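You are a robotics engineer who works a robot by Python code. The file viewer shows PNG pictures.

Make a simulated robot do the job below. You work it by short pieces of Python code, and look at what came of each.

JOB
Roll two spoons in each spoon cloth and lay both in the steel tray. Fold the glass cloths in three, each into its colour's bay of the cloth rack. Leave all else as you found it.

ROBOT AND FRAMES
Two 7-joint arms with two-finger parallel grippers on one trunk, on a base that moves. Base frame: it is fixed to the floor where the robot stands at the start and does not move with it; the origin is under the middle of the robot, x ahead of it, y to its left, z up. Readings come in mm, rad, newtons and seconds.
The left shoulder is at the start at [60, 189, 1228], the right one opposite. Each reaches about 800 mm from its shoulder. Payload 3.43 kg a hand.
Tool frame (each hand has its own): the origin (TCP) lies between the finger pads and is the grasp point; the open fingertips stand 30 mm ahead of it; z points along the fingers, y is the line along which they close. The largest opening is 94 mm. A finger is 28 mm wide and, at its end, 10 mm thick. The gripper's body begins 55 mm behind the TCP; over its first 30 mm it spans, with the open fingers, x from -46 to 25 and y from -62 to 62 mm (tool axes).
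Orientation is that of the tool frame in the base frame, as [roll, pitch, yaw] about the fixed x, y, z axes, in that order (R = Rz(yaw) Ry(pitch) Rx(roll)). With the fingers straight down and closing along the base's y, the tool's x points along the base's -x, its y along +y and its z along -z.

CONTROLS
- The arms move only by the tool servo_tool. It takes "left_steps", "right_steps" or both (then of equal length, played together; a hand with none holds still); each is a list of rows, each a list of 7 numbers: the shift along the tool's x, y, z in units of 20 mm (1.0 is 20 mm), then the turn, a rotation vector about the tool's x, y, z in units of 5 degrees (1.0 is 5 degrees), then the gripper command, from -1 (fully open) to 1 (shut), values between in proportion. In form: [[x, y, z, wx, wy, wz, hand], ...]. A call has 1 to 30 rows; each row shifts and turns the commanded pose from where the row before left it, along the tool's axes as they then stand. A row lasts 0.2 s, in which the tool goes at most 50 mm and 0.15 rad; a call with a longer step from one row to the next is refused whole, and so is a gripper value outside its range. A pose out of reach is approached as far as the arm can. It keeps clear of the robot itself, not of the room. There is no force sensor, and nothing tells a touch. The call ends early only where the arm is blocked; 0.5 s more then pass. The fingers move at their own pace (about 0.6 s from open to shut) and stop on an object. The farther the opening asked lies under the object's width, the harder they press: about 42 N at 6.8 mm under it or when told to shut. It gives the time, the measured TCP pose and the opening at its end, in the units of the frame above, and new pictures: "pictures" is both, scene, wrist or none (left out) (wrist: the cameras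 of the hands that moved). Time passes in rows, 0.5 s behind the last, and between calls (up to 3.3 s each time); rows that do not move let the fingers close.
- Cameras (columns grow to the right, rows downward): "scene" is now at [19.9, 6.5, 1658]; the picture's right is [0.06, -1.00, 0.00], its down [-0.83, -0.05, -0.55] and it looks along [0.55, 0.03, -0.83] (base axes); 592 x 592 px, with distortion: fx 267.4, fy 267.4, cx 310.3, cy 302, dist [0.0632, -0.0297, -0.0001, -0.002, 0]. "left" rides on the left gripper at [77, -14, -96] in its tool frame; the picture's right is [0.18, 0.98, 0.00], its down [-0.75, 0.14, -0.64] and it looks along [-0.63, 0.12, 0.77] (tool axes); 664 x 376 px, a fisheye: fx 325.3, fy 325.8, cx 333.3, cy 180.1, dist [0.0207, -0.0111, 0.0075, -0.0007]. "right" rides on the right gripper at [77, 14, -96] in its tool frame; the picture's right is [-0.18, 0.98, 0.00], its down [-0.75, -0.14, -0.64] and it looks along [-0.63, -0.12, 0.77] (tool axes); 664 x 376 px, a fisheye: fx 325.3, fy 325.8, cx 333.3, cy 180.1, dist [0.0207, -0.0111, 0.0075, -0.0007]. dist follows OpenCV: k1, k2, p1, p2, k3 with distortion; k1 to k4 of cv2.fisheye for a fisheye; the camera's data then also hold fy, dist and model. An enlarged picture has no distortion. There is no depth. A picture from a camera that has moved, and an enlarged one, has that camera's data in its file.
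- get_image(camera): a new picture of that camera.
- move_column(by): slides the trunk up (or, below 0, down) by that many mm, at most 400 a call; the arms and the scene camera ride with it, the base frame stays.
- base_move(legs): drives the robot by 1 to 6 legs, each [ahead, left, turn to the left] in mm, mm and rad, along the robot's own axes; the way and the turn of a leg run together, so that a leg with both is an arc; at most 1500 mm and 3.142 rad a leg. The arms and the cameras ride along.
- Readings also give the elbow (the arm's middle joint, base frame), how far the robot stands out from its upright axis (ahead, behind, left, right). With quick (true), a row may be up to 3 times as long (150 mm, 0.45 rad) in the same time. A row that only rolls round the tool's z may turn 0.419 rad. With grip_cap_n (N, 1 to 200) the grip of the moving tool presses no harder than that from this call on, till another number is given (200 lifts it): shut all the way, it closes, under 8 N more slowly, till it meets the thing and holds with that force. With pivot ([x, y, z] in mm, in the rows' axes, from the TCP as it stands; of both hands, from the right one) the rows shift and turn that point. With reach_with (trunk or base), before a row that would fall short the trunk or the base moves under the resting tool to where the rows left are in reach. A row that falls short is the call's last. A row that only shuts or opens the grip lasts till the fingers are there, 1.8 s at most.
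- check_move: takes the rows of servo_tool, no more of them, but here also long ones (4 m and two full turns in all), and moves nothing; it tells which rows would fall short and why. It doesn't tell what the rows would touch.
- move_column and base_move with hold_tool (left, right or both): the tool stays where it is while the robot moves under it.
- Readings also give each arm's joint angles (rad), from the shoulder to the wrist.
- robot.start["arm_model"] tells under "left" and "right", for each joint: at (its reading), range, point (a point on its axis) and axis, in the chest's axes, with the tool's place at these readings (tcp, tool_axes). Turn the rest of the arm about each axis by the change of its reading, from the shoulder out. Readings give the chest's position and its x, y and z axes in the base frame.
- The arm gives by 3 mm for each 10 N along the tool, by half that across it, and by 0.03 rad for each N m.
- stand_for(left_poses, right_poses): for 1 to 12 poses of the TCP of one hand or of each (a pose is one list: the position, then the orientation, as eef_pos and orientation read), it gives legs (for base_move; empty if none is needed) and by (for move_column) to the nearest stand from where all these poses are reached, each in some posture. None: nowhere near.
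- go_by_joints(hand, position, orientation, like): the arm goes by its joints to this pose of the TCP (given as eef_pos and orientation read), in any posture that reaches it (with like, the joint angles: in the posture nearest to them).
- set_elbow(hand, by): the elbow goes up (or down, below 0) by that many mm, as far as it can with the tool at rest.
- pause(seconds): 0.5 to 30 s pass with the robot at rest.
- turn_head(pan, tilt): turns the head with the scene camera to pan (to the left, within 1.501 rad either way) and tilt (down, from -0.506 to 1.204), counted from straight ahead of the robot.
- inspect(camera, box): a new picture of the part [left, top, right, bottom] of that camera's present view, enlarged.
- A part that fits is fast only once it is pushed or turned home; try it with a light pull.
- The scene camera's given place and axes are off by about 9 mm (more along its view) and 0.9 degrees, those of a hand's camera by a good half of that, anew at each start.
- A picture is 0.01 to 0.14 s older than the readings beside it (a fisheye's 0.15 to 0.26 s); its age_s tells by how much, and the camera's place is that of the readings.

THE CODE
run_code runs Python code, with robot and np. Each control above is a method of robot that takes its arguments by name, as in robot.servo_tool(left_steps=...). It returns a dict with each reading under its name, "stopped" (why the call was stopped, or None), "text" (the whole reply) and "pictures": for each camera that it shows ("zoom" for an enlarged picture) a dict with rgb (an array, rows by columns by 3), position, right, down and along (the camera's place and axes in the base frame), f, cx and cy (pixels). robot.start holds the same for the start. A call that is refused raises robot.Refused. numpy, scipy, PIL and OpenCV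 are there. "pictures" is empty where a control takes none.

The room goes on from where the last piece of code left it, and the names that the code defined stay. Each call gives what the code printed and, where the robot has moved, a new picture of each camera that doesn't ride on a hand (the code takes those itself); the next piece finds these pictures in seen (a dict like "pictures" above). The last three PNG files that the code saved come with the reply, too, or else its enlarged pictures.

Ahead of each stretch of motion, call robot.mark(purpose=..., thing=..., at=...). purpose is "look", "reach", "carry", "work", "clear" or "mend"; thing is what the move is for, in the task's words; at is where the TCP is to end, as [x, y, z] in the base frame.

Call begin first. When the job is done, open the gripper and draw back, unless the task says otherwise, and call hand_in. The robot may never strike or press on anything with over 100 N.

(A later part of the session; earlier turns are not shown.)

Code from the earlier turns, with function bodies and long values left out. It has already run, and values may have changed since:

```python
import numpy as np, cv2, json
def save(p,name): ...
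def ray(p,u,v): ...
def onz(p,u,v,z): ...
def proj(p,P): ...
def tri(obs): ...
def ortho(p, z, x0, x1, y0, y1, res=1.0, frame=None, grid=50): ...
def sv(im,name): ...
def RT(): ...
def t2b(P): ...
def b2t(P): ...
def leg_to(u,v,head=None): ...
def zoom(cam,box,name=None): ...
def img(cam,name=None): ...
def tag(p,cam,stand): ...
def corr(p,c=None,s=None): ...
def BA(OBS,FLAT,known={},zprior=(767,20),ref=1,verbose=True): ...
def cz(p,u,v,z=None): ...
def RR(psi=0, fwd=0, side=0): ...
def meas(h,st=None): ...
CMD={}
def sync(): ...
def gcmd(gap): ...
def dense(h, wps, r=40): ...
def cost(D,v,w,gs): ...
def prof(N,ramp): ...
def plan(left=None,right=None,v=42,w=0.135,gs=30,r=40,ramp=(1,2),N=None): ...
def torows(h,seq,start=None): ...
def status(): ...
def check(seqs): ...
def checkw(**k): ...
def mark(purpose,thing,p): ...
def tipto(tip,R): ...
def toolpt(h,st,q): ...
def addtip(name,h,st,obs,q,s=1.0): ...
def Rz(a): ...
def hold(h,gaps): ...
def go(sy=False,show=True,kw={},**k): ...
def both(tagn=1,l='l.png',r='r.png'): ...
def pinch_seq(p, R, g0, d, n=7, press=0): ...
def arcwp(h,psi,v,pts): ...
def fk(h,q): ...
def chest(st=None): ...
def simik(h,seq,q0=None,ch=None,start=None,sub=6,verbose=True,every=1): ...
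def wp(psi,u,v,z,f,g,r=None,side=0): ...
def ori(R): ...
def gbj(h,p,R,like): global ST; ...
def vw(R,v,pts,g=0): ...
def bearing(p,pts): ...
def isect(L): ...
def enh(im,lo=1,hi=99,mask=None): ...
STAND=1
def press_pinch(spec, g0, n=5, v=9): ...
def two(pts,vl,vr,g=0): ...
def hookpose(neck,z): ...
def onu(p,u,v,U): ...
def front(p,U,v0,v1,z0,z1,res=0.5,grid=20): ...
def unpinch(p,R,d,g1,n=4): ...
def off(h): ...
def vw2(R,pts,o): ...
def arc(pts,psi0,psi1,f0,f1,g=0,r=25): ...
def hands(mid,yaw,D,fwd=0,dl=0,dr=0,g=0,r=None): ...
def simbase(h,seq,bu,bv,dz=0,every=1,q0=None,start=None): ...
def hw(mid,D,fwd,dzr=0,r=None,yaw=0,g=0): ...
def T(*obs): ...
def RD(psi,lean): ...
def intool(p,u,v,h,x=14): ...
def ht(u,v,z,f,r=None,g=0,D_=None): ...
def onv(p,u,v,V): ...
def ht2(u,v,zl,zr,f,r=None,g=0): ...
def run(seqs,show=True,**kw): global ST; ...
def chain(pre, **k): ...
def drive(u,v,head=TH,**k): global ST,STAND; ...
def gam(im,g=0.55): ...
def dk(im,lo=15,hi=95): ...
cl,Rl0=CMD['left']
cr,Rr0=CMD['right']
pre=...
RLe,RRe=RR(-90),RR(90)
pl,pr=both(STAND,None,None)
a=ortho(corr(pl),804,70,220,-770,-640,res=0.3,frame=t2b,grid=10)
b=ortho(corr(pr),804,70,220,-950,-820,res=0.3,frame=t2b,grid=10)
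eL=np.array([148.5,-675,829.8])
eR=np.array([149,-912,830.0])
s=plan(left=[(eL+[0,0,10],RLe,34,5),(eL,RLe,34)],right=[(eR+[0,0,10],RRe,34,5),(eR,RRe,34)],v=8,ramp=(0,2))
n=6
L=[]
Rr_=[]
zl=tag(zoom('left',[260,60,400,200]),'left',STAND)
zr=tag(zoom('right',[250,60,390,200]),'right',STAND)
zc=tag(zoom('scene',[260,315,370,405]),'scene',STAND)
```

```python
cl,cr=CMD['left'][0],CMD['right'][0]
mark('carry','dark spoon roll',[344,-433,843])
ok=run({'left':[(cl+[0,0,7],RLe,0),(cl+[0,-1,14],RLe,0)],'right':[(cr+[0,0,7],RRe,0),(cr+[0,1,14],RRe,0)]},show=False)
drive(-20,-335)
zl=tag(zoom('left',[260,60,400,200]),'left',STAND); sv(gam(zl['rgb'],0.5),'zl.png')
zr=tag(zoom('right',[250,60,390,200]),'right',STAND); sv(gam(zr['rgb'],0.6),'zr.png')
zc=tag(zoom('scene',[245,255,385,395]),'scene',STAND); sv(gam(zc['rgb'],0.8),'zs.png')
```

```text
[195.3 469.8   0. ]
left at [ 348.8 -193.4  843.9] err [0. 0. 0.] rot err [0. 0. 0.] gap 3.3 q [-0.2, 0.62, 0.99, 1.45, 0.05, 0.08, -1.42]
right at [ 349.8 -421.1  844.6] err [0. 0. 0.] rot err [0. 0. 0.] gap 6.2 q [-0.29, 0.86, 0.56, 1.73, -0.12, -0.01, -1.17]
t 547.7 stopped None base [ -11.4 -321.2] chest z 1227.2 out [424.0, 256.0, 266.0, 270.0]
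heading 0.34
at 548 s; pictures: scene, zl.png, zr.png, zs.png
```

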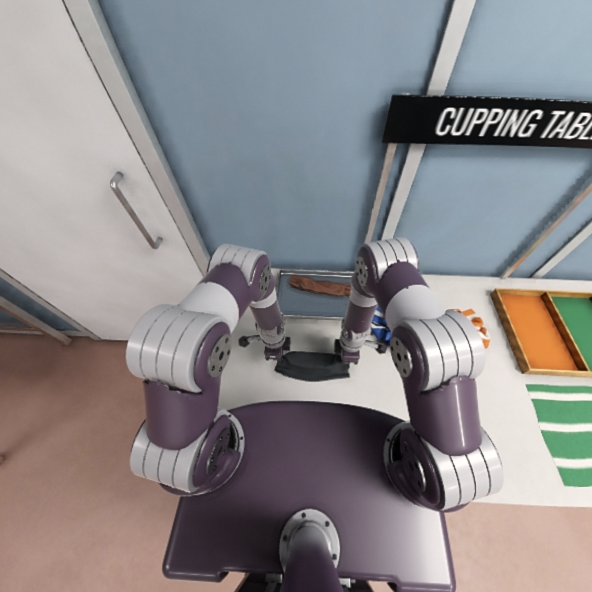

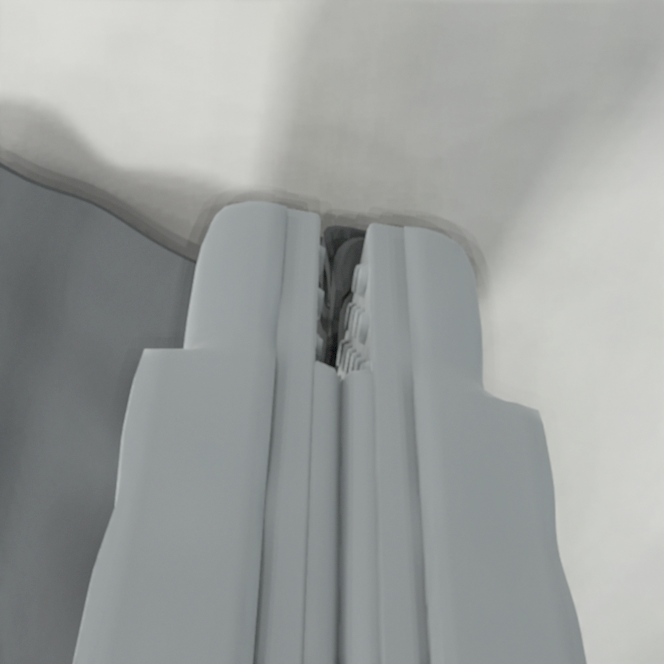

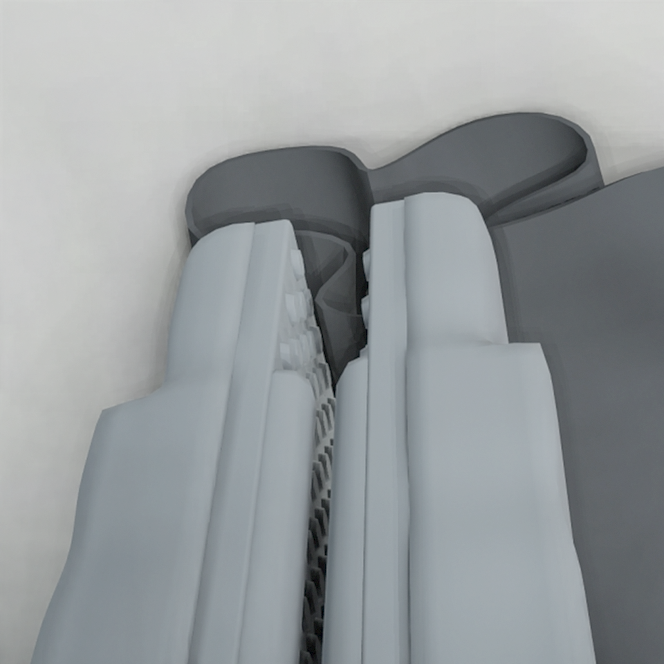

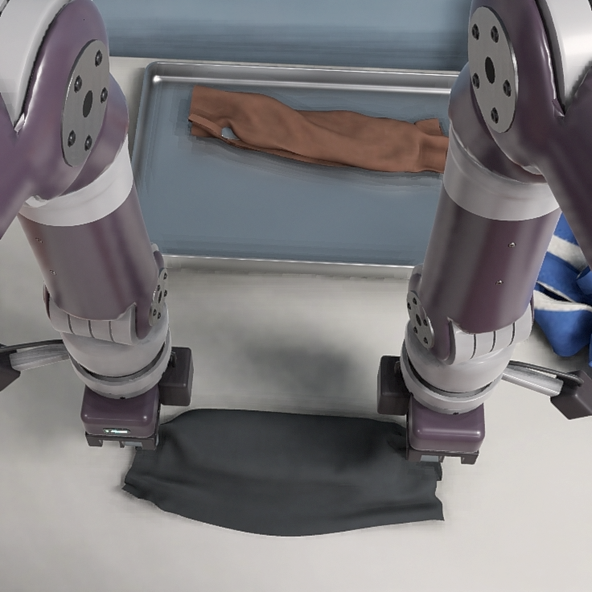

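```python
pl,pr=both(STAND,None,None)
a=ortho(corr(pl),803,270,410,-260,-160,res=0.25,frame=t2b,grid=10)
b=ortho(corr(pr),803,270,410,-460,-360,res=0.25,frame=t2b,grid=10)
sv(gam(np.hstack([a,b]),0.6),'o.png')
zc=tag(zoom('scene',[268,340,358,390]),'scene',STAND); sv(dk(zc['rgb'],25,100),'zs.png')
sv(dk(ortho(corr(zc),812,270,410,-460,-160,res=0.35,frame=t2b,grid=None),25,100),'o2.png')
```

```text
at 548 s; pictures: o.png, zs.png, o2.png
```

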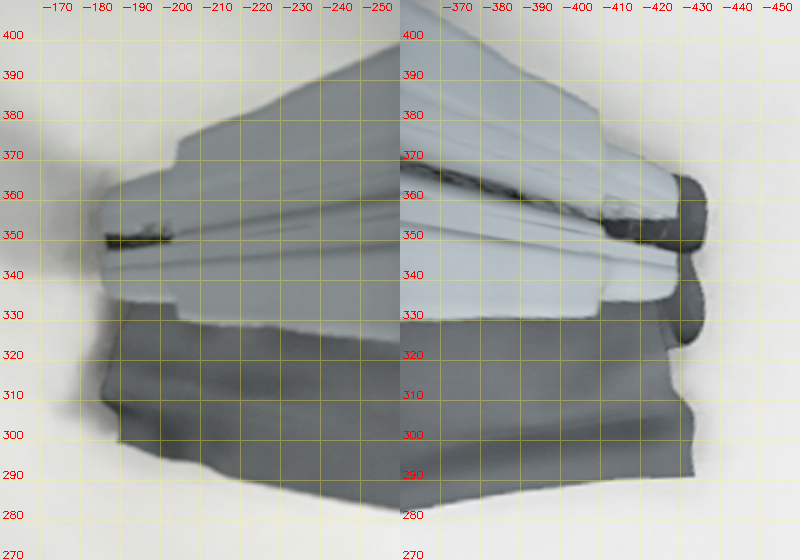

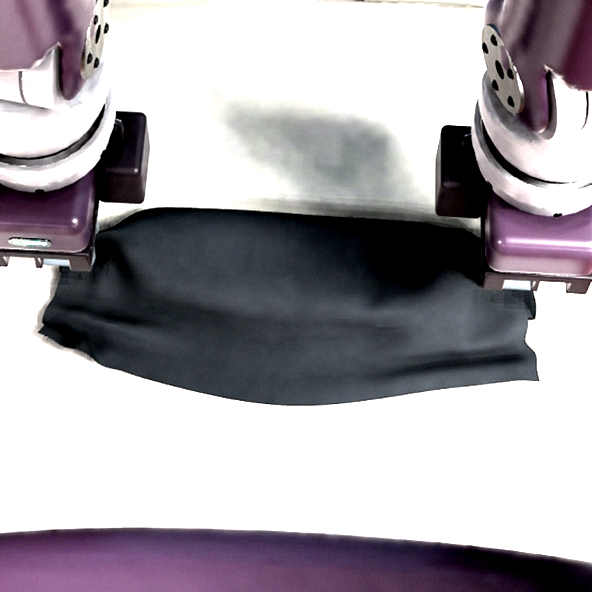

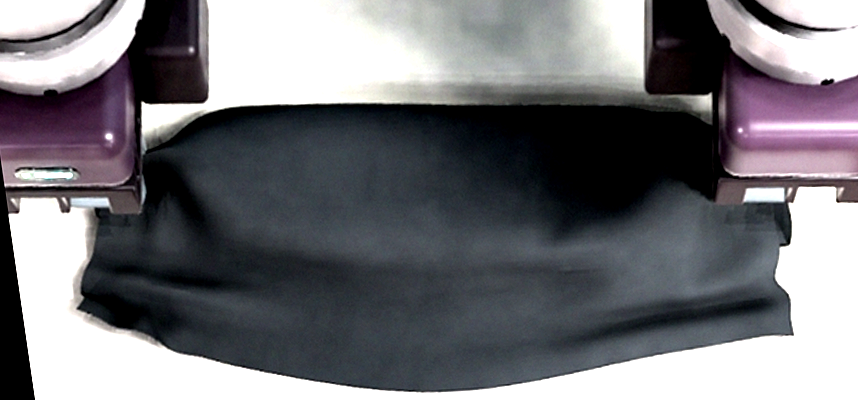

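```python
c,R=CMD['right']; e=np.array([345.5,-422,829.0]); RRe=RR(90)
mark('mend','dark spoon roll',e)
s=[(c+[-1,0,1],RRe,20),(c+[-3,-1,2],RRe,40),(e+[0,0,13],RRe,50),(e+[0,0,6],RRe,50),(e+[0,0,2],RRe,50),(e,RRe,50),(e,RRe,50)]
s+=[(e+[0,i*0.8,0],RRe,g) for i,g in enumerate([42,34,26,18])]+[(e+[0,3.5,0],RRe,0),(e+[0,3.5,0],RRe,0)]
ok=run({'right':s})
zr=tag(zoom('right',[250,60,390,200]),'right',STAND); sv(gam(zr['rgb'],0.6),'zr.png')
zc=tag(zoom('scene',[268,340,358,390]),'scene',STAND); sv(dk(zc['rgb'],25,100),'zs.png')
```

```text
left at [ 348.4 -193.5  844.2] err [-0.4 -0.2  0.3] rot err [-0.  -0.1  0. ] gap 3.3 q [-0.2, 0.62, 0.99, 1.45, 0.05, 0.09, -1.42]
right at [ 345.4 -418.7  831.8] err [-0.1 -0.2  2.8] rot err [ 0.  -0.1  0.2] gap 6.7 q [-0.3, 0.83, 0.69, 1.63, 0.05, -0.01, -1.32]
t 552.0 stopped None base [ -11.4 -321.2] chest z 1226.5 out [418.0, 256.0, 266.0, 271.0]
at 552 s; pictures: scene, zr.png, zs.png
```

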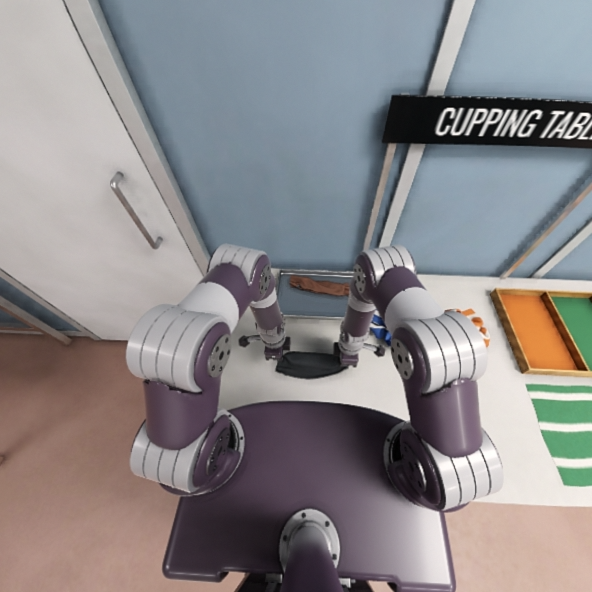

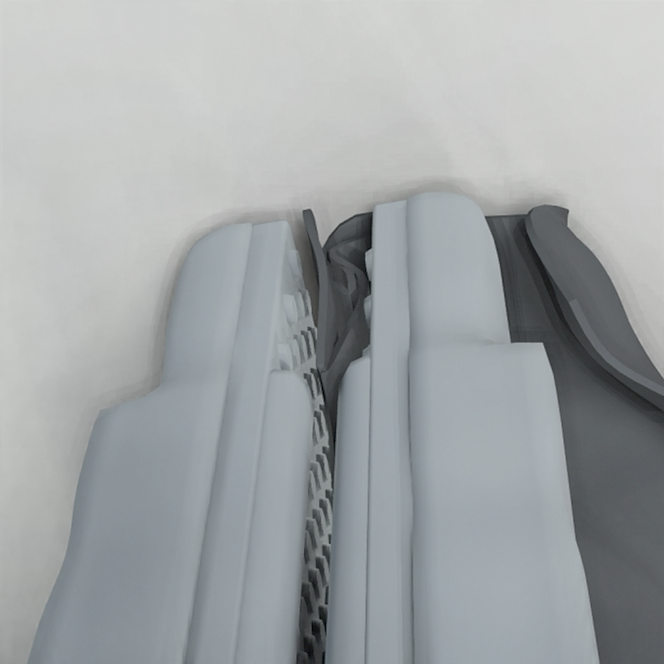

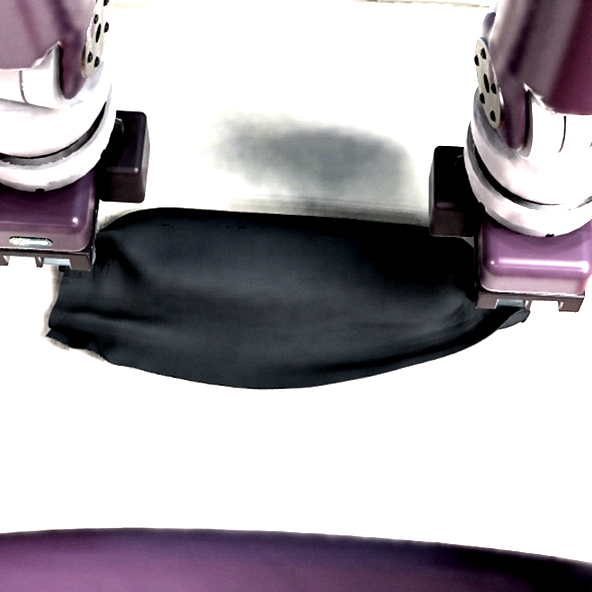

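```python
cl,cr=CMD['left'][0],CMD['right'][0]; D=np.linalg.norm(cl-cr)-1; print(D)
W=[ht(352,-307,822,0,10),ht(372,-309,846,0)]
s=plan(left=[w[0] for w in W],right=[w[1] for w in W],v=12,ramp=(1,1))
mark('carry','dark spoon roll',W[-1][1][0])
ok=run(s)
zl=tag(zoom('left',[250,40,420,210]),'left',STAND); sv(gam(zl['rgb'],0.5),'zl.png')
zr=tag(zoom('right',[240,40,410,210]),'right',STAND); sv(gam(zr['rgb'],0.6),'zr.png')
zc=tag(zoom('scene',[265,320,360,390]),'scene',STAND); sv(dk(zc['rgb'],25,100),'zs.png')
```

```text
224.6566050106538
left at [ 371.9 -196.1  876.3] err [-0.1  0.6  0.3] rot err [-0.2  0.1 -0.2] gap 3.3 q [-0.2, 0.56, 0.92, 1.48, 0.02, 0.19, -1.4]
right at [ 370.  -420.1  875.1] err [-2.   1.2 -0.9] rot err [ 0.1 -0.1  0.2] gap 5.3 q [-0.27, 0.68, 0.72, 1.61, 0.0, 0.13, -1.31]
t 553.6 stopped None base [ -11.4 -321.2] chest z 1227.5 out [433.0, 256.0, 266.0, 269.0]
at 555 s; pictures: scene, zl.png, zr.png, zs.png
```

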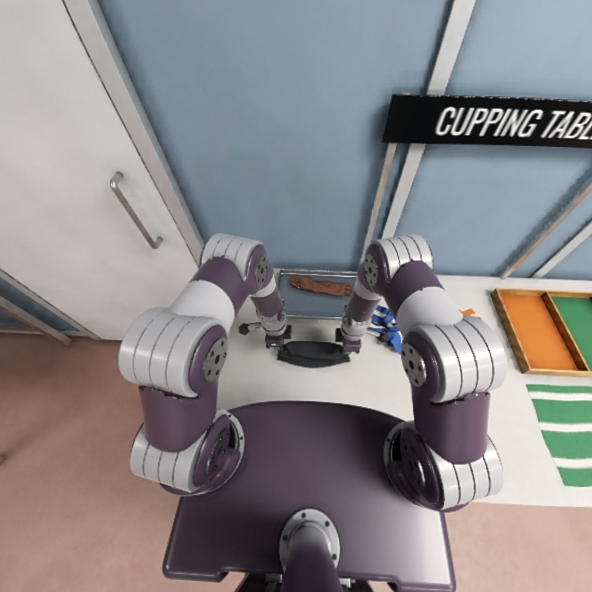

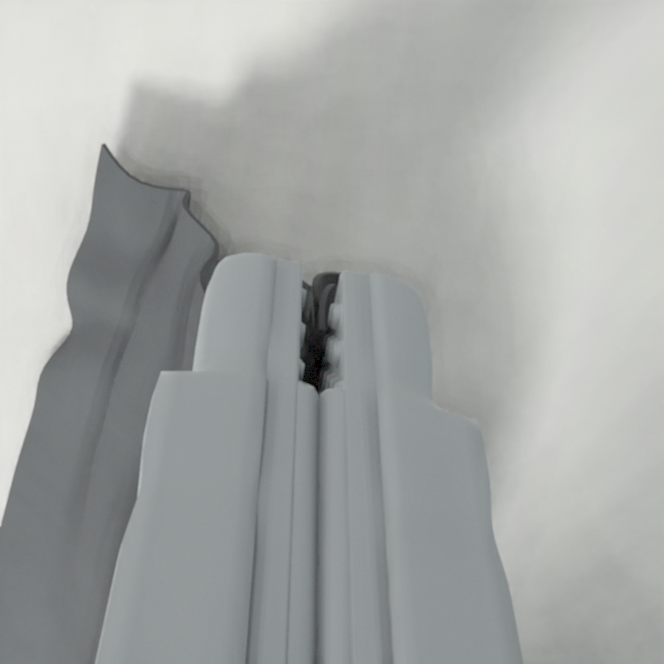

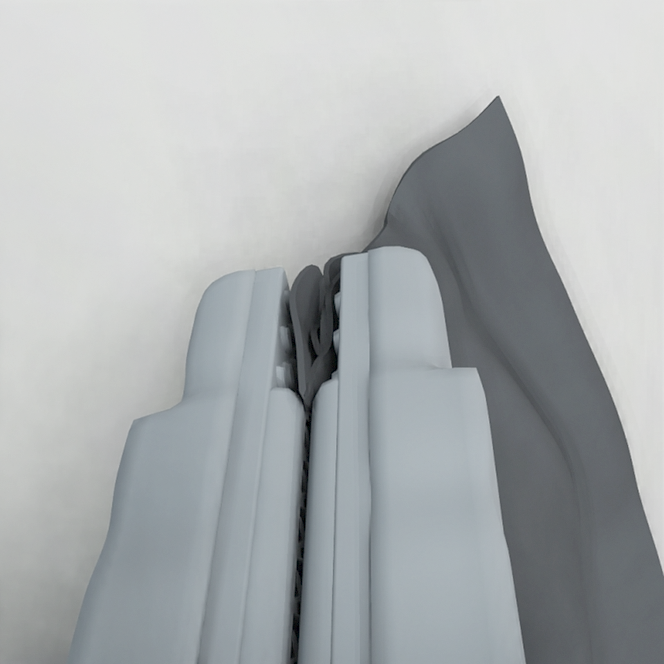

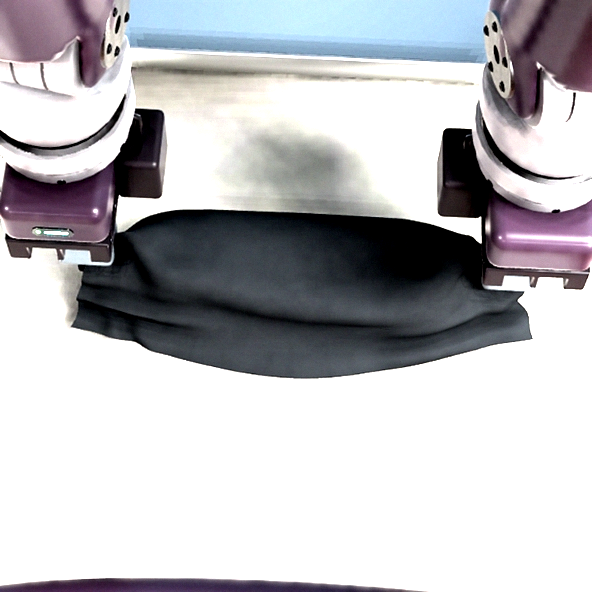

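```python
W=[ht(420,-314,888,2,35),ht(560,-328,897,14,40),ht(622,-330,893,20,14),ht(622,-330,868,20,10),ht(592,-330,846,14,12),ht(566,-330,822,7,10),ht(558,-330,811,5)]
s=plan(left=[w[0] for w in W],right=[w[1] for w in W],v=22,ramp=(2,3))
for h in s: simik(h,s[h],every=3)
r=check(s)
if 'every row is in reach' in r['text']:
    mark('carry','dark spoon roll',W[-1][1][0])
    ok=run(s)
    zc=tag(zoom('scene',[270,255,370,335]),'scene',STAND); sv(gam(zc['rgb'],0.75),'zs.png')
    pl,pr=both(STAND)
```

```text
l 0 [377.0, -197.0, 881.0] [-0.19, 0.56, 0.91, 1.47, -0.0, 0.2, -1.38] 
l 3 [423.0, -202.0, 914.0] [-0.19, 0.56, 0.82, 1.4, -0.02, 0.33, -1.37] 
l 6 [486.0, -209.0, 922.0] [-0.18, 0.65, 0.74, 1.26, -0.07, 0.35, -1.32] 
l 9 [550.0, -215.0, 925.0] [-0.18, 0.79, 0.66, 1.08, -0.12, 0.37, -1.28] 
l 12 [611.0, -218.0, 914.0] [-0.17, 0.99, 0.55, 0.87, -0.15, 0.39, -1.27] 
l 15 [576.0, -218.0, 866.0] [-0.17, 1.1, 0.52, 0.84, -0.07, 0.49, -1.34] 
l 18 [555.0, -218.0, 841.0] [-0.17, 1.19, 0.48, 0.8, -0.03, 0.58, -1.38] 
r 0 [377.0, -422.0, 881.0] [-0.26, 0.68, 0.7, 1.6, -0.01, 0.16, -1.29] 
r 3 [423.0, -427.0, 914.0] [-0.22, 0.67, 0.62, 1.54, -0.03, 0.29, -1.32] 
r 6 [486.0, -433.0, 922.0] [-0.19, 0.74, 0.55, 1.4, -0.09, 0.31, -1.3] 
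r 9 [550.0, -440.0, 925.0] [-0.16, 0.86, 0.48, 1.24, -0.13, 0.32, -1.3] 
r 12 [611.0, -442.0, 914.0] [-0.14, 1.05, 0.39, 1.02, -0.14, 0.34, -1.31] 
r 15 [576.0, -442.0, 866.0] [-0.14, 1.15, 0.37, 0.99, -0.07, 0.44, -1.38] 
r 18 [555.0, -442.0, 841.0] [-0.14, 1.23, 0.34, 0.94, -0.03, 0.54, -1.41] 
19 rows: every row is in reach
left at [ 555.8 -220.3  841.4] err [ 0.4 -2.6  0.5] rot err [-0.2 -0.4  0. ] gap 3.3 q [-0.18, 1.17, 0.48, 0.83, -0.03, 0.56, -1.37]
right at [ 555.1 -441.1  839.5] err [-0.3  1.2 -1.4] rot err [-0.2 -0.2  0. ] gap 5.4 q [-0.14, 1.22, 0.35, 0.96, -0.03, 0.52, -1.4]
t 562.3 stopped None base [ -11.4 -321.2] chest z 1227.6 out [611.0, 256.0, 265.0, 263.0]
at 563 s; pictures: scene, zs.png, l.png, r.png
```

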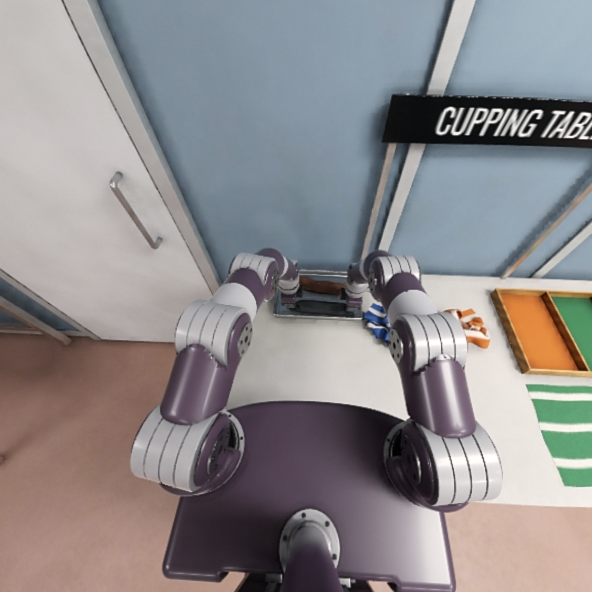

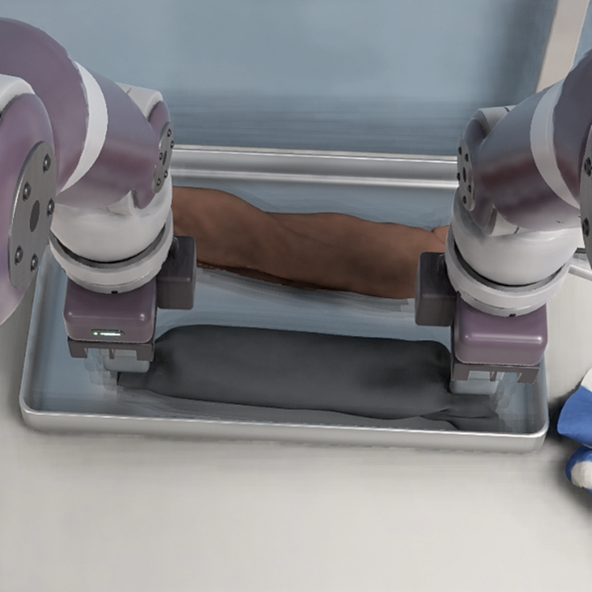

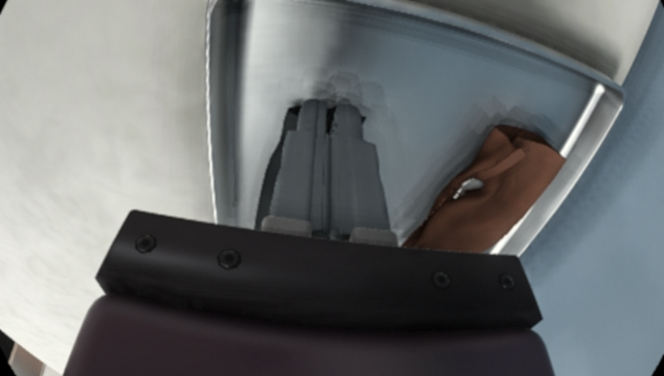

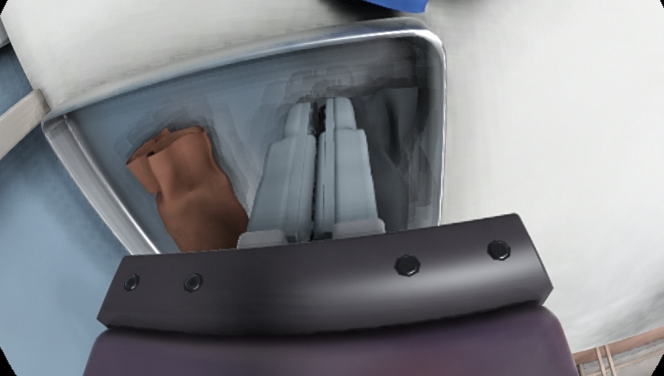

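```python
cl,Rl0=CMD['left'];cr,Rr0=CMD['right']
mark('clear','dark spoon roll',[430,-470,950])
s=chain({'left':[(cl+[0,0,-1],Rl0,10),(cl,Rl0,16)],'right':[(cr,Rr0,11),(cr+[0,0,1],Rr0,17)]},left=[(cl+[-4,4,45],None,18,25),([420,-190,950],RR(-90,0),22)],right=[(cr+[-4,-4,45],None,18,25),([420,-470,950],RR(90,0),22)],v=34)
ok=run(s)
zc=tag(zoom('scene',[265,255,375,335]),'scene',STAND); sv(gam(zc['rgb'],0.75),'zs.png')
sv(gam(ortho(corr(zc),812,490,750,-520,-150,res=0.4,frame=t2b,grid=20),0.75),'o2.png')
pl,pr=both(STAND,None,'r.png')
```

```text
left at [ 418.5 -192.7  948.3] err [-1.5 -2.7 -1.7] rot err [-0.2 -0.1 -0.1] gap 21.6 q [-0.16, 0.47, 0.77, 1.49, 0.0, 0.41, -1.42]
right at [ 421.4 -470.8  949.5] err [ 1.4 -0.8 -0.5] rot err [-0.2  0.   0. ] gap 21.3 q [-0.11, 0.56, 0.6, 1.62, -0.01, 0.37, -1.46]
t 565.8 stopped None base [ -11.4 -321.2] chest z 1227.5 out [482.0, 256.0, 264.0, 261.0]
at 566 s; pictures: scene, zs.png, o2.png, r.png
```

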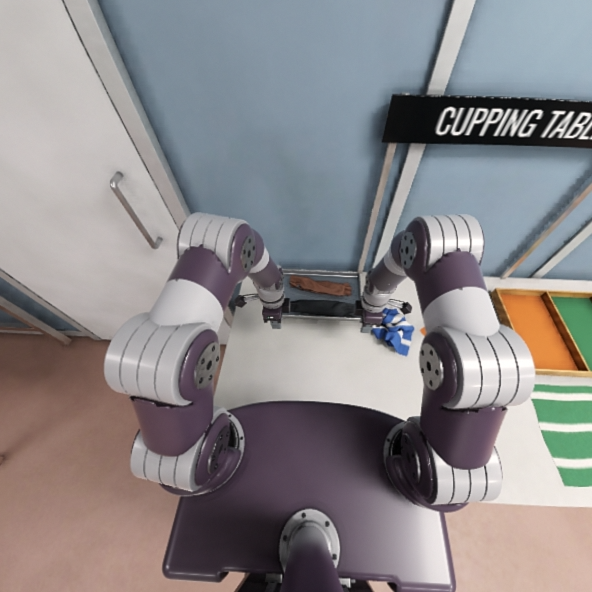

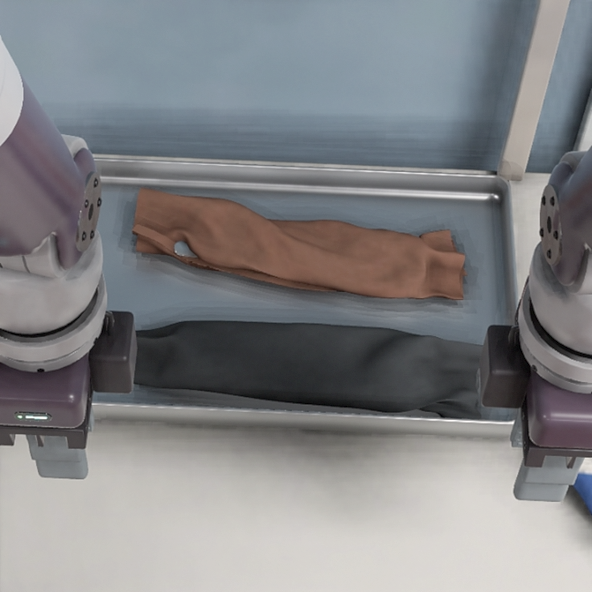

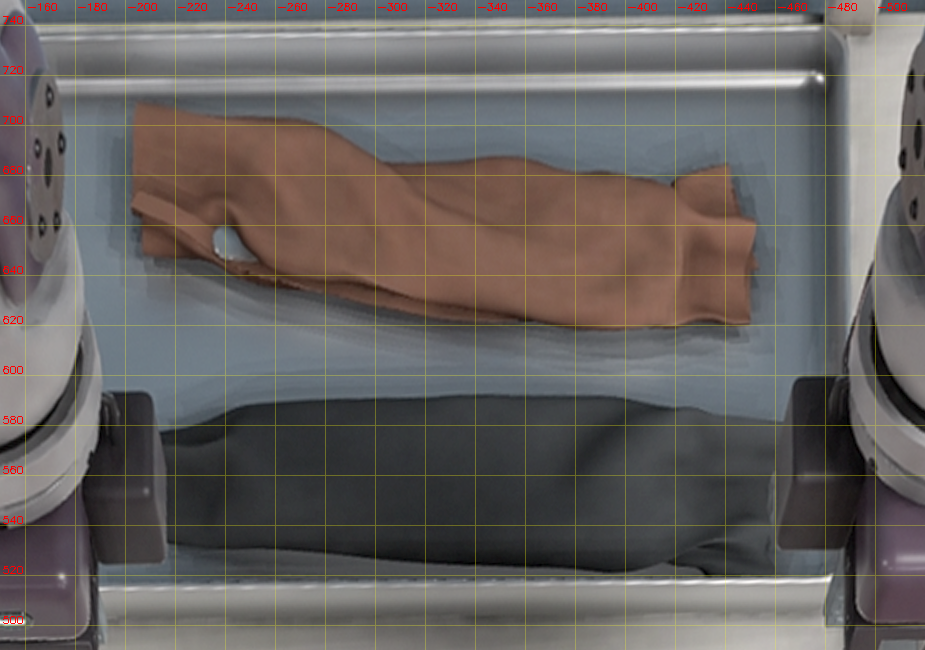

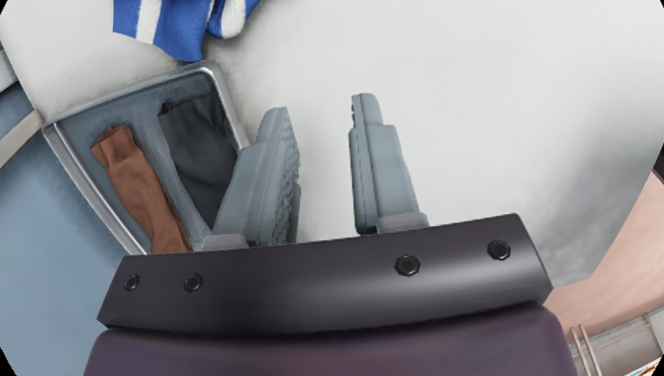

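```python
mark('reach','blue glass cloth',[250,-790,960])
s=plan(left=[([370,-130,960],RR(-90),22)],right=[([370,-500,960],RR(90),22)],v=40)
ok=run(s,show=False)
drive(-130,-610)
zc=tag(zoom('scene',[270,255,350,325],'zb.png'),'scene',STAND)
zo=tag(zoom('scene',[335,255,425,330],'zo.png'),'scene',STAND)
pl,pr=both(STAND,None,None)
```

```text
[-118.3 -288.9    0. ]
left at [ 245.2 -419.6  960.3] err [0. 0. 0.] rot err [0. 0. 0.] gap 21.6 q [0.0, 0.3, 0.85, 1.69, 0.01, 0.3, -1.58]
right at [ 247.  -789.5  958.3] err [0. 0. 0.] rot err [0. 0. 0.] gap 21.3 q [-0.03, 0.41, 0.67, 1.81, -0.02, 0.26, -1.52]
t 570.0 stopped None base [-135.6 -614.9] chest z 1227.1 out [430.0, 256.0, 293.0, 284.0]
heading 0.345
at 570 s; pictures: scene, zb.png, zo.png
```

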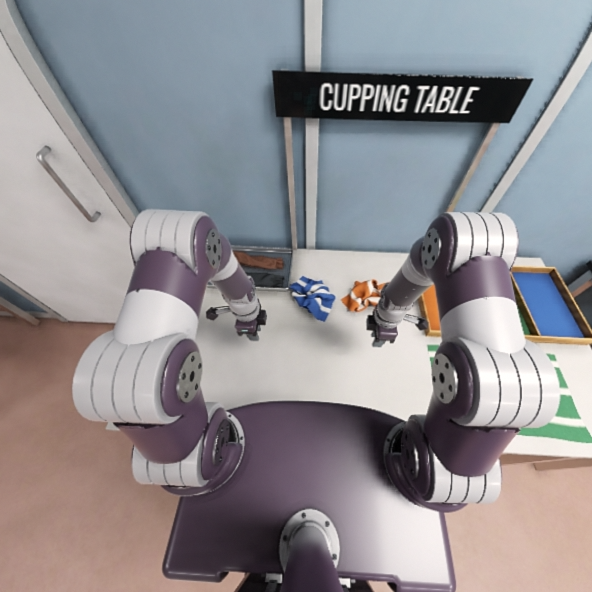

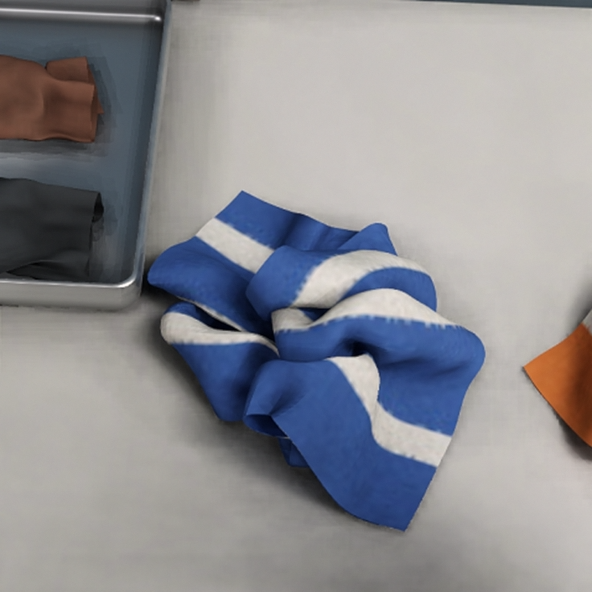

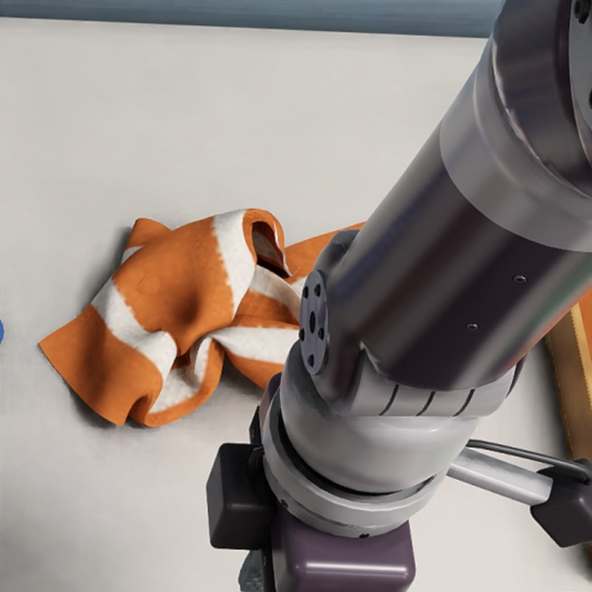

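```python
sv(ortho(corr(zc),805,350,640,-730,-470,res=0.4,frame=t2b,grid=20),'o2.png')
print('C1',cz(zc,405,531,802),'short',cz(zc,438,466,803),cz(zc,452,436,805),'long',cz(zc,355,516,802),cz(zc,320,480,805),'C2',cz(zc,243,191,802))
save(pl,'l.png');save(pr,'r.png')
```

```text
C1 [ 378.5 -638.5  802. ] short [ 417.4 -654.3  803. ] [ 434.9 -661.   805. ] long [ 385.5 -613.   802. ] [ 403.6 -594.1  805. ] C2 [ 592.1 -540.2  802. ]
at 570 s; pictures: o2.png, l.png, r.png
```

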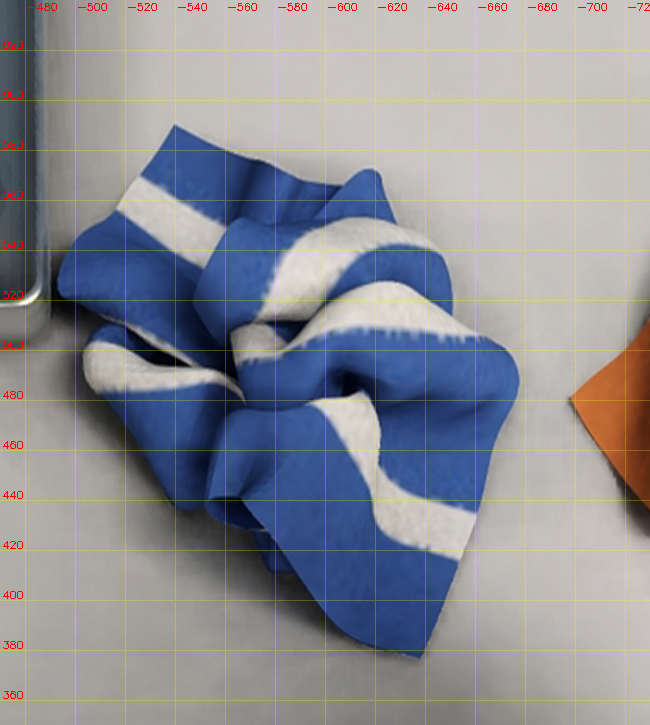

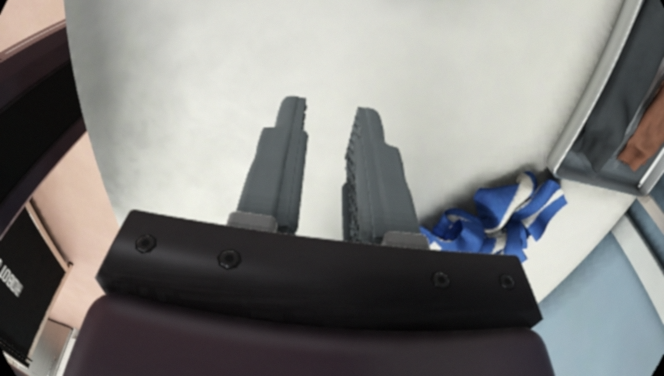

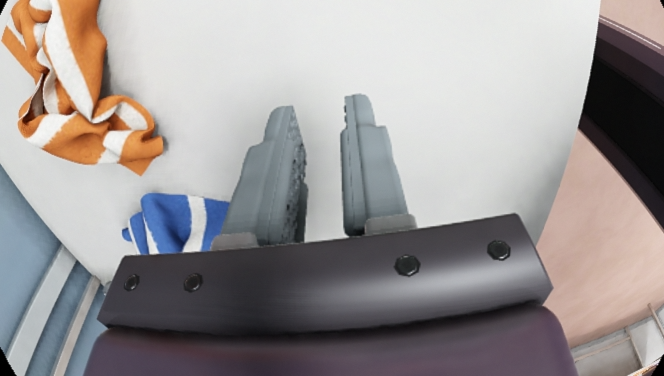

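```python
zr=tag(zoom('right',[110,170,240,275]),'right',STAND); sv(gam(zr['rgb'],0.85),'zr.png')
zl=tag(zoom('left',[420,160,580,280]),'left',STAND); sv(gam(zl['rgb'],0.7),'zl.png')
zs=tag(zoom('scene',[308,276,340,306]),'scene',STAND); sv(gam(zs['rgb'],0.7),'zs.png')
```

```text
at 570 s; pictures: zr.png, zl.png, zs.png
```

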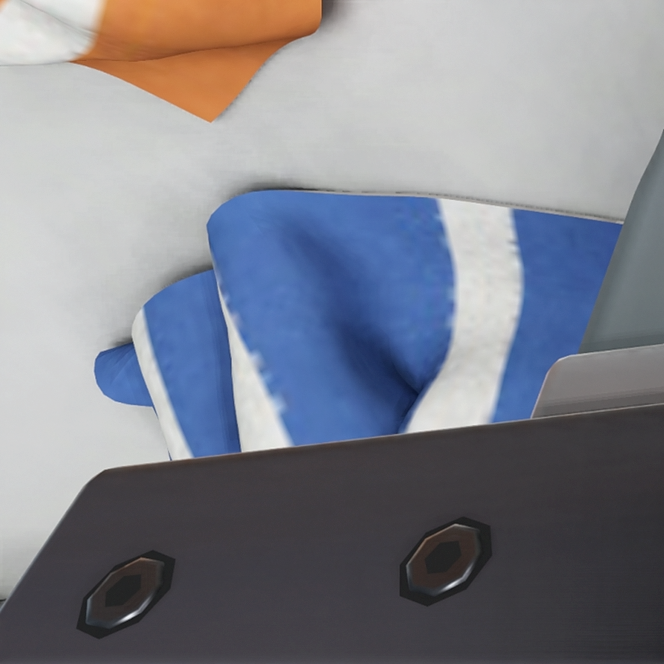

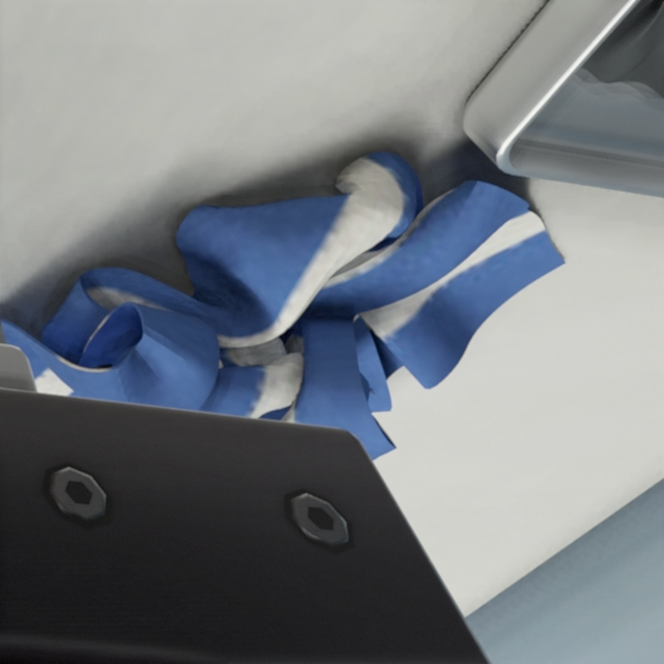

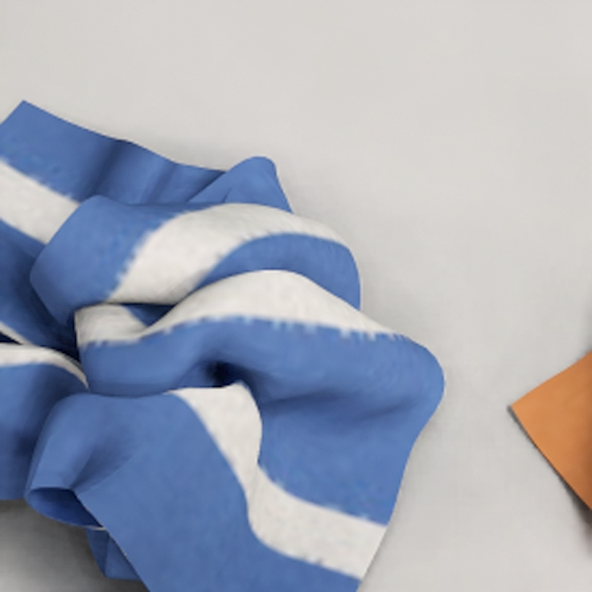

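```python
Rq=RR(-22); q=np.array([401.2,-630.4,829.0])
mark('reach','blue glass cloth',q)
s=plan(left=[(q+[-25,35,70],RR(-30),22,40),(q+[0,0,26],Rq,22)],v=38)
simik('left',s['left'],every=2)
ok=run(s)
pl=tag(img('left','l.png'),'left',STAND)
sv(gam(ortho(corr(pl),802,360,480,-690,-570,res=0.2,frame=t2b,grid=10),0.8),'o.png')
```

```text
l 0 [253.0, -430.0, 957.0] [-0.02, 0.33, 0.84, 1.66, 0.01, 0.31, -1.49] 
l 2 [284.0, -472.0, 942.0] [-0.14, 0.46, 0.79, 1.52, 0.0, 0.37, -1.13] 
l 4 [315.0, -514.0, 928.0] [-0.23, 0.61, 0.73, 1.36, 0.0, 0.44, -0.78] 
l 6 [346.0, -555.0, 913.0] [-0.31, 0.77, 0.64, 1.19, 0.0, 0.54, -0.46] 
l 8 [370.0, -587.0, 899.0] [-0.36, 0.93, 0.55, 1.04, 0.0, 0.63, -0.17] 
l 10 [396.0, -624.0, 863.0] [-0.41, 1.2, 0.41, 0.79, 0.0, 0.74, -0.01] 
l 11 [401.0, -630.0, 855.0] [-0.41, 1.26, 0.37, 0.74, 0.0, 0.77, 0.03] 
left at [ 402.1 -632.2  854.7] err [ 0.9 -1.8 -0.3] rot err [-0.1  0.2 -0.2] gap 21.6 q [-0.42, 1.26, 0.37, 0.75, 0.0, 0.76, 0.02]
right at [ 247.2 -790.   958.2] err [ 0.1 -0.6 -0.1] rot err [0. 0. 0.] gap 21.3 q [-0.03, 0.4, 0.67, 1.81, -0.02, 0.26, -1.52]
t 573.0 stopped None base [-135.6 -614.9] chest z 1227.2 out [589.0, 256.0, 275.0, 284.0]
at 573 s; pictures: scene, l.png, o.png
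```

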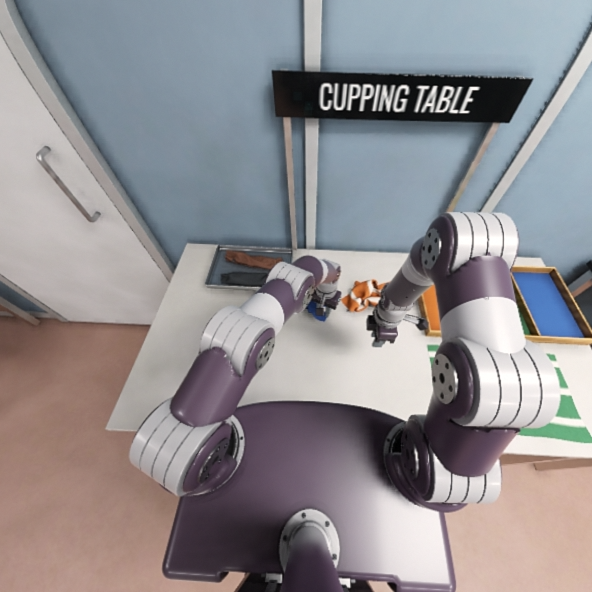

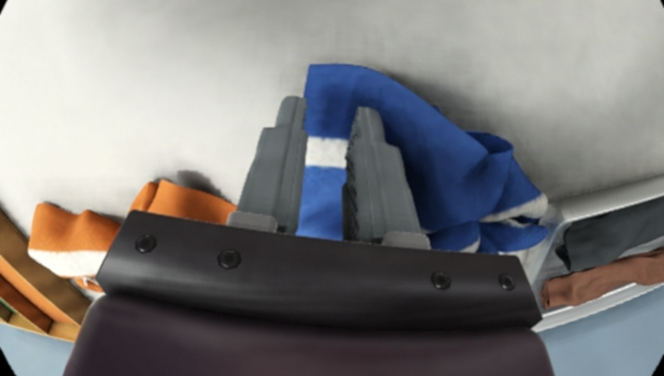

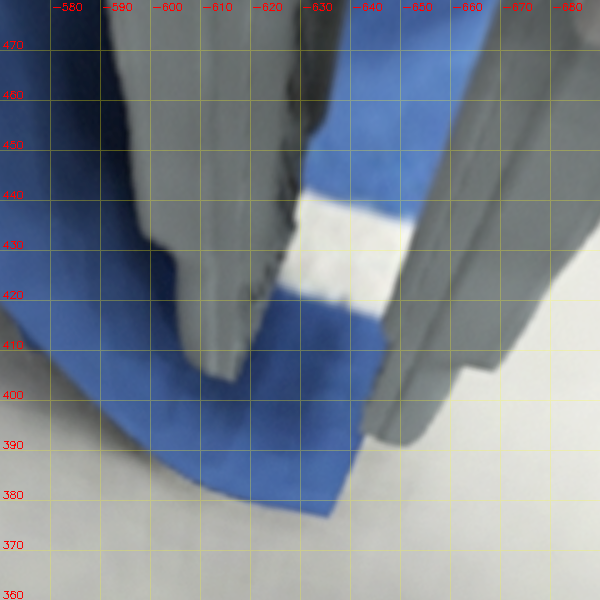

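```python
q=np.array([398,-626.3,828.8])
ok=press_pinch({'left':(q,Rq,[0,0,0])},22,n=4,v=9)
zl=tag(zoom('left',[260,50,400,190]),'left',STAND); sv(gam(zl['rgb'],0.7),'zl.png')
```

```text
left at [ 397.9 -627.7  831.3] err [-0.1 -1.4  2.5] rot err [-0.1 -0.  -0.4] gap 0.0 q [-0.41, 1.32, 0.37, 0.72, 0.0, 0.74, 0.02]
right at [ 247.  -790.   958.3] err [-0.1 -0.5  0. ] rot err [0. 0. 0.] gap 21.3 q [-0.03, 0.41, 0.67, 1.81, -0.02, 0.26, -1.52]
t 575.6 stopped None base [-135.6 -614.9] chest z 1226.4 out [586.0, 256.0, 274.0, 284.0]
at 576 s; pictures: scene, zl.png
```

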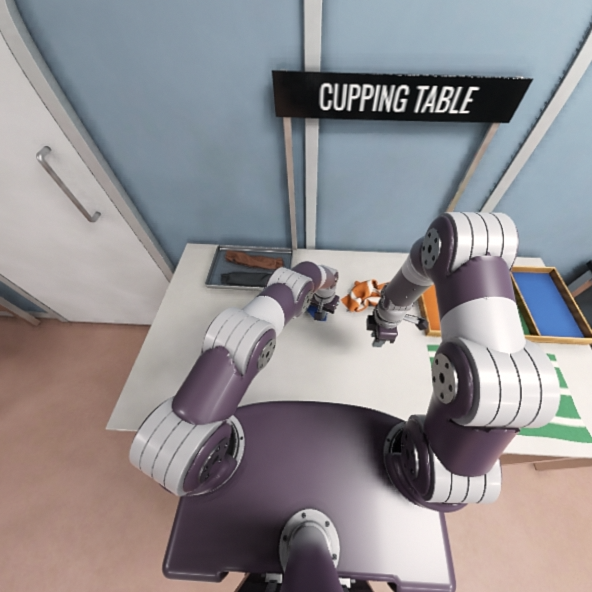

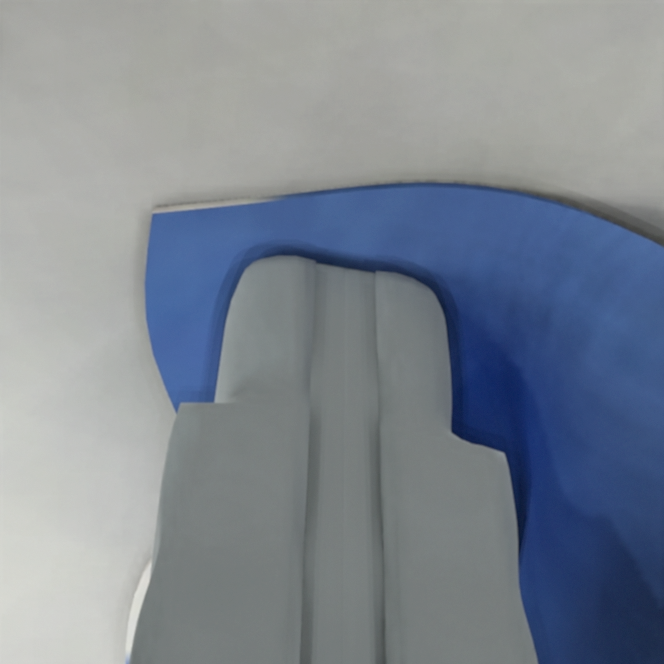

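```python
C=cz(zl,152,212,801.5); E=cz(zl,150,335,801.5); print(C,E,cz(zl,400,185,801.5))
es=np.array([np.cos(np.radians(-22)),np.sin(np.radians(-22)),0]); el=np.array([-es[1],es[0],0])
q=C+es*18+el*21; q[2]=827.3; q=q-[0,-1.4,0]; print(q)
c=CMD['left'][0]
s=[(c+[0,0,5],Rq,10),(q+[0,0,9],Rq,30),(q+[0,0,5],Rq,31),(q+[0,0,2],Rq,31),(q,Rq,31),(q,Rq,31)]+pinch_seq(q,Rq,31,[0,0,0],n=8)
mark('mend','blue glass cloth',q)
ok=run({'left':s})
zl=tag(zoom('left',[260,50,400,190]),'left',STAND); sv(gam(zl['rgb'],0.7),'zl.png')
```

```text
[ 376.3 -638.8  801.5] [ 388.6 -642.7  801.5] [ 378.3 -615.7  801.5]
[ 400.8 -624.7  827.3]
left at [ 401.7 -627.   831.3] err [ 0.9 -2.4  4. ] rot err [ 0.2 -0.2 -0.4] gap 2.4 q [-0.41, 1.33, 0.36, 0.7, -0.01, 0.75, 0.02]
right at [ 246.9 -789.8  958.3] err [-0.1 -0.4  0. ] rot err [0. 0. 0.] gap 21.3 q [-0.03, 0.41, 0.67, 1.81, -0.02, 0.26, -1.52]
t 578.9 stopped None base [-135.6 -614.9] chest z 1226.4 out [589.0, 256.0, 275.0, 284.0]
at 579 s; pictures: scene, zl.png
```

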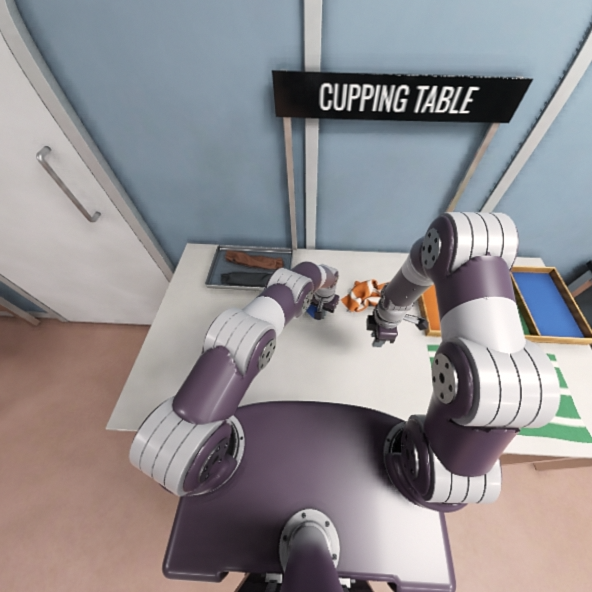

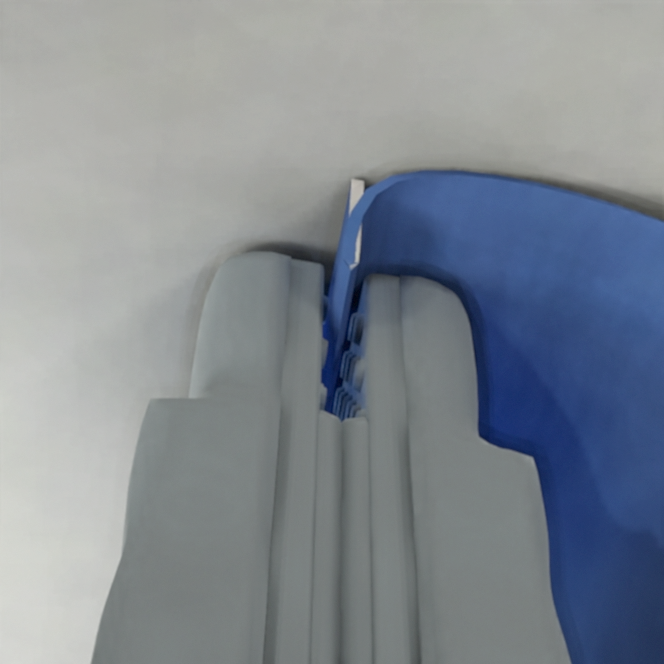

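```python
c=CMD['left'][0]
W=[(c+[-10,0,110],RR(-30,2),0,60),wp(-90,370,-560,1225,35,0)]
s=plan(left=W,v=40,ramp=(2,3))
simik('left',s['left'],every=2)
r=check(s)
if 'every row is in reach' in r['text']:
    mark('work','blue glass cloth',W[-1][0])
    ok=run(s)
    zc=tag(zoom('scene',[230,200,390,360],'zs.png'),'scene',STAND)
    pl,pr=both(STAND)
```

```text
l 0 [400.0, -625.0, 840.0] [-0.41, 1.29, 0.38, 0.73, -0.0, 0.74, 0.0] 
l 2 [394.0, -624.0, 903.0] [-0.41, 1.04, 0.45, 0.9, -0.01, 0.72, -0.06] 
l 4 [387.0, -618.0, 968.0] [-0.42, 0.81, 0.5, 1.07, -0.08, 0.7, -0.13] 
l 6 [380.0, -606.0, 1029.0] [-0.44, 0.57, 0.56, 1.24, -0.24, 0.64, -0.2] 
l 8 [371.0, -592.0, 1097.0] [-0.45, 0.33, 0.58, 1.39, -0.38, 0.6, -0.31] 
l 10 [363.0, -578.0, 1165.0] [-0.45, 0.13, 0.56, 1.52, -0.47, 0.58, -0.48] 
l 12 [356.0, -565.0, 1224.0] [-0.43, -0.02, 0.52, 1.62, -0.48, 0.56, -0.71] 
l 14 [353.0, -560.0, 1250.0] [-0.42, -0.07, 0.49, 1.65, -0.46, 0.55, -0.83] 
15 rows: every row is in reach
left at [ 353.2 -560.5 1249. ] err [ 0.4 -0.5 -0.6] rot err [ 0.1  0.1 -0. ] gap 2.4 q [-0.43, -0.06, 0.48, 1.65, -0.47, 0.55, -0.81]
right at [ 247.4 -789.7  958.2] err [ 0.3 -0.2 -0.1] rot err [0. 0. 0.] gap 21.3 q [-0.03, 0.41, 0.67, 1.81, -0.01, 0.26, -1.53]
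t 582.5 stopped None base [-135.6 -614.9] chest z 1226.3 out [516.0, 256.0, 275.0, 284.0]
at 583 s; pictures: scene, zs.png, l.png, r.png
```

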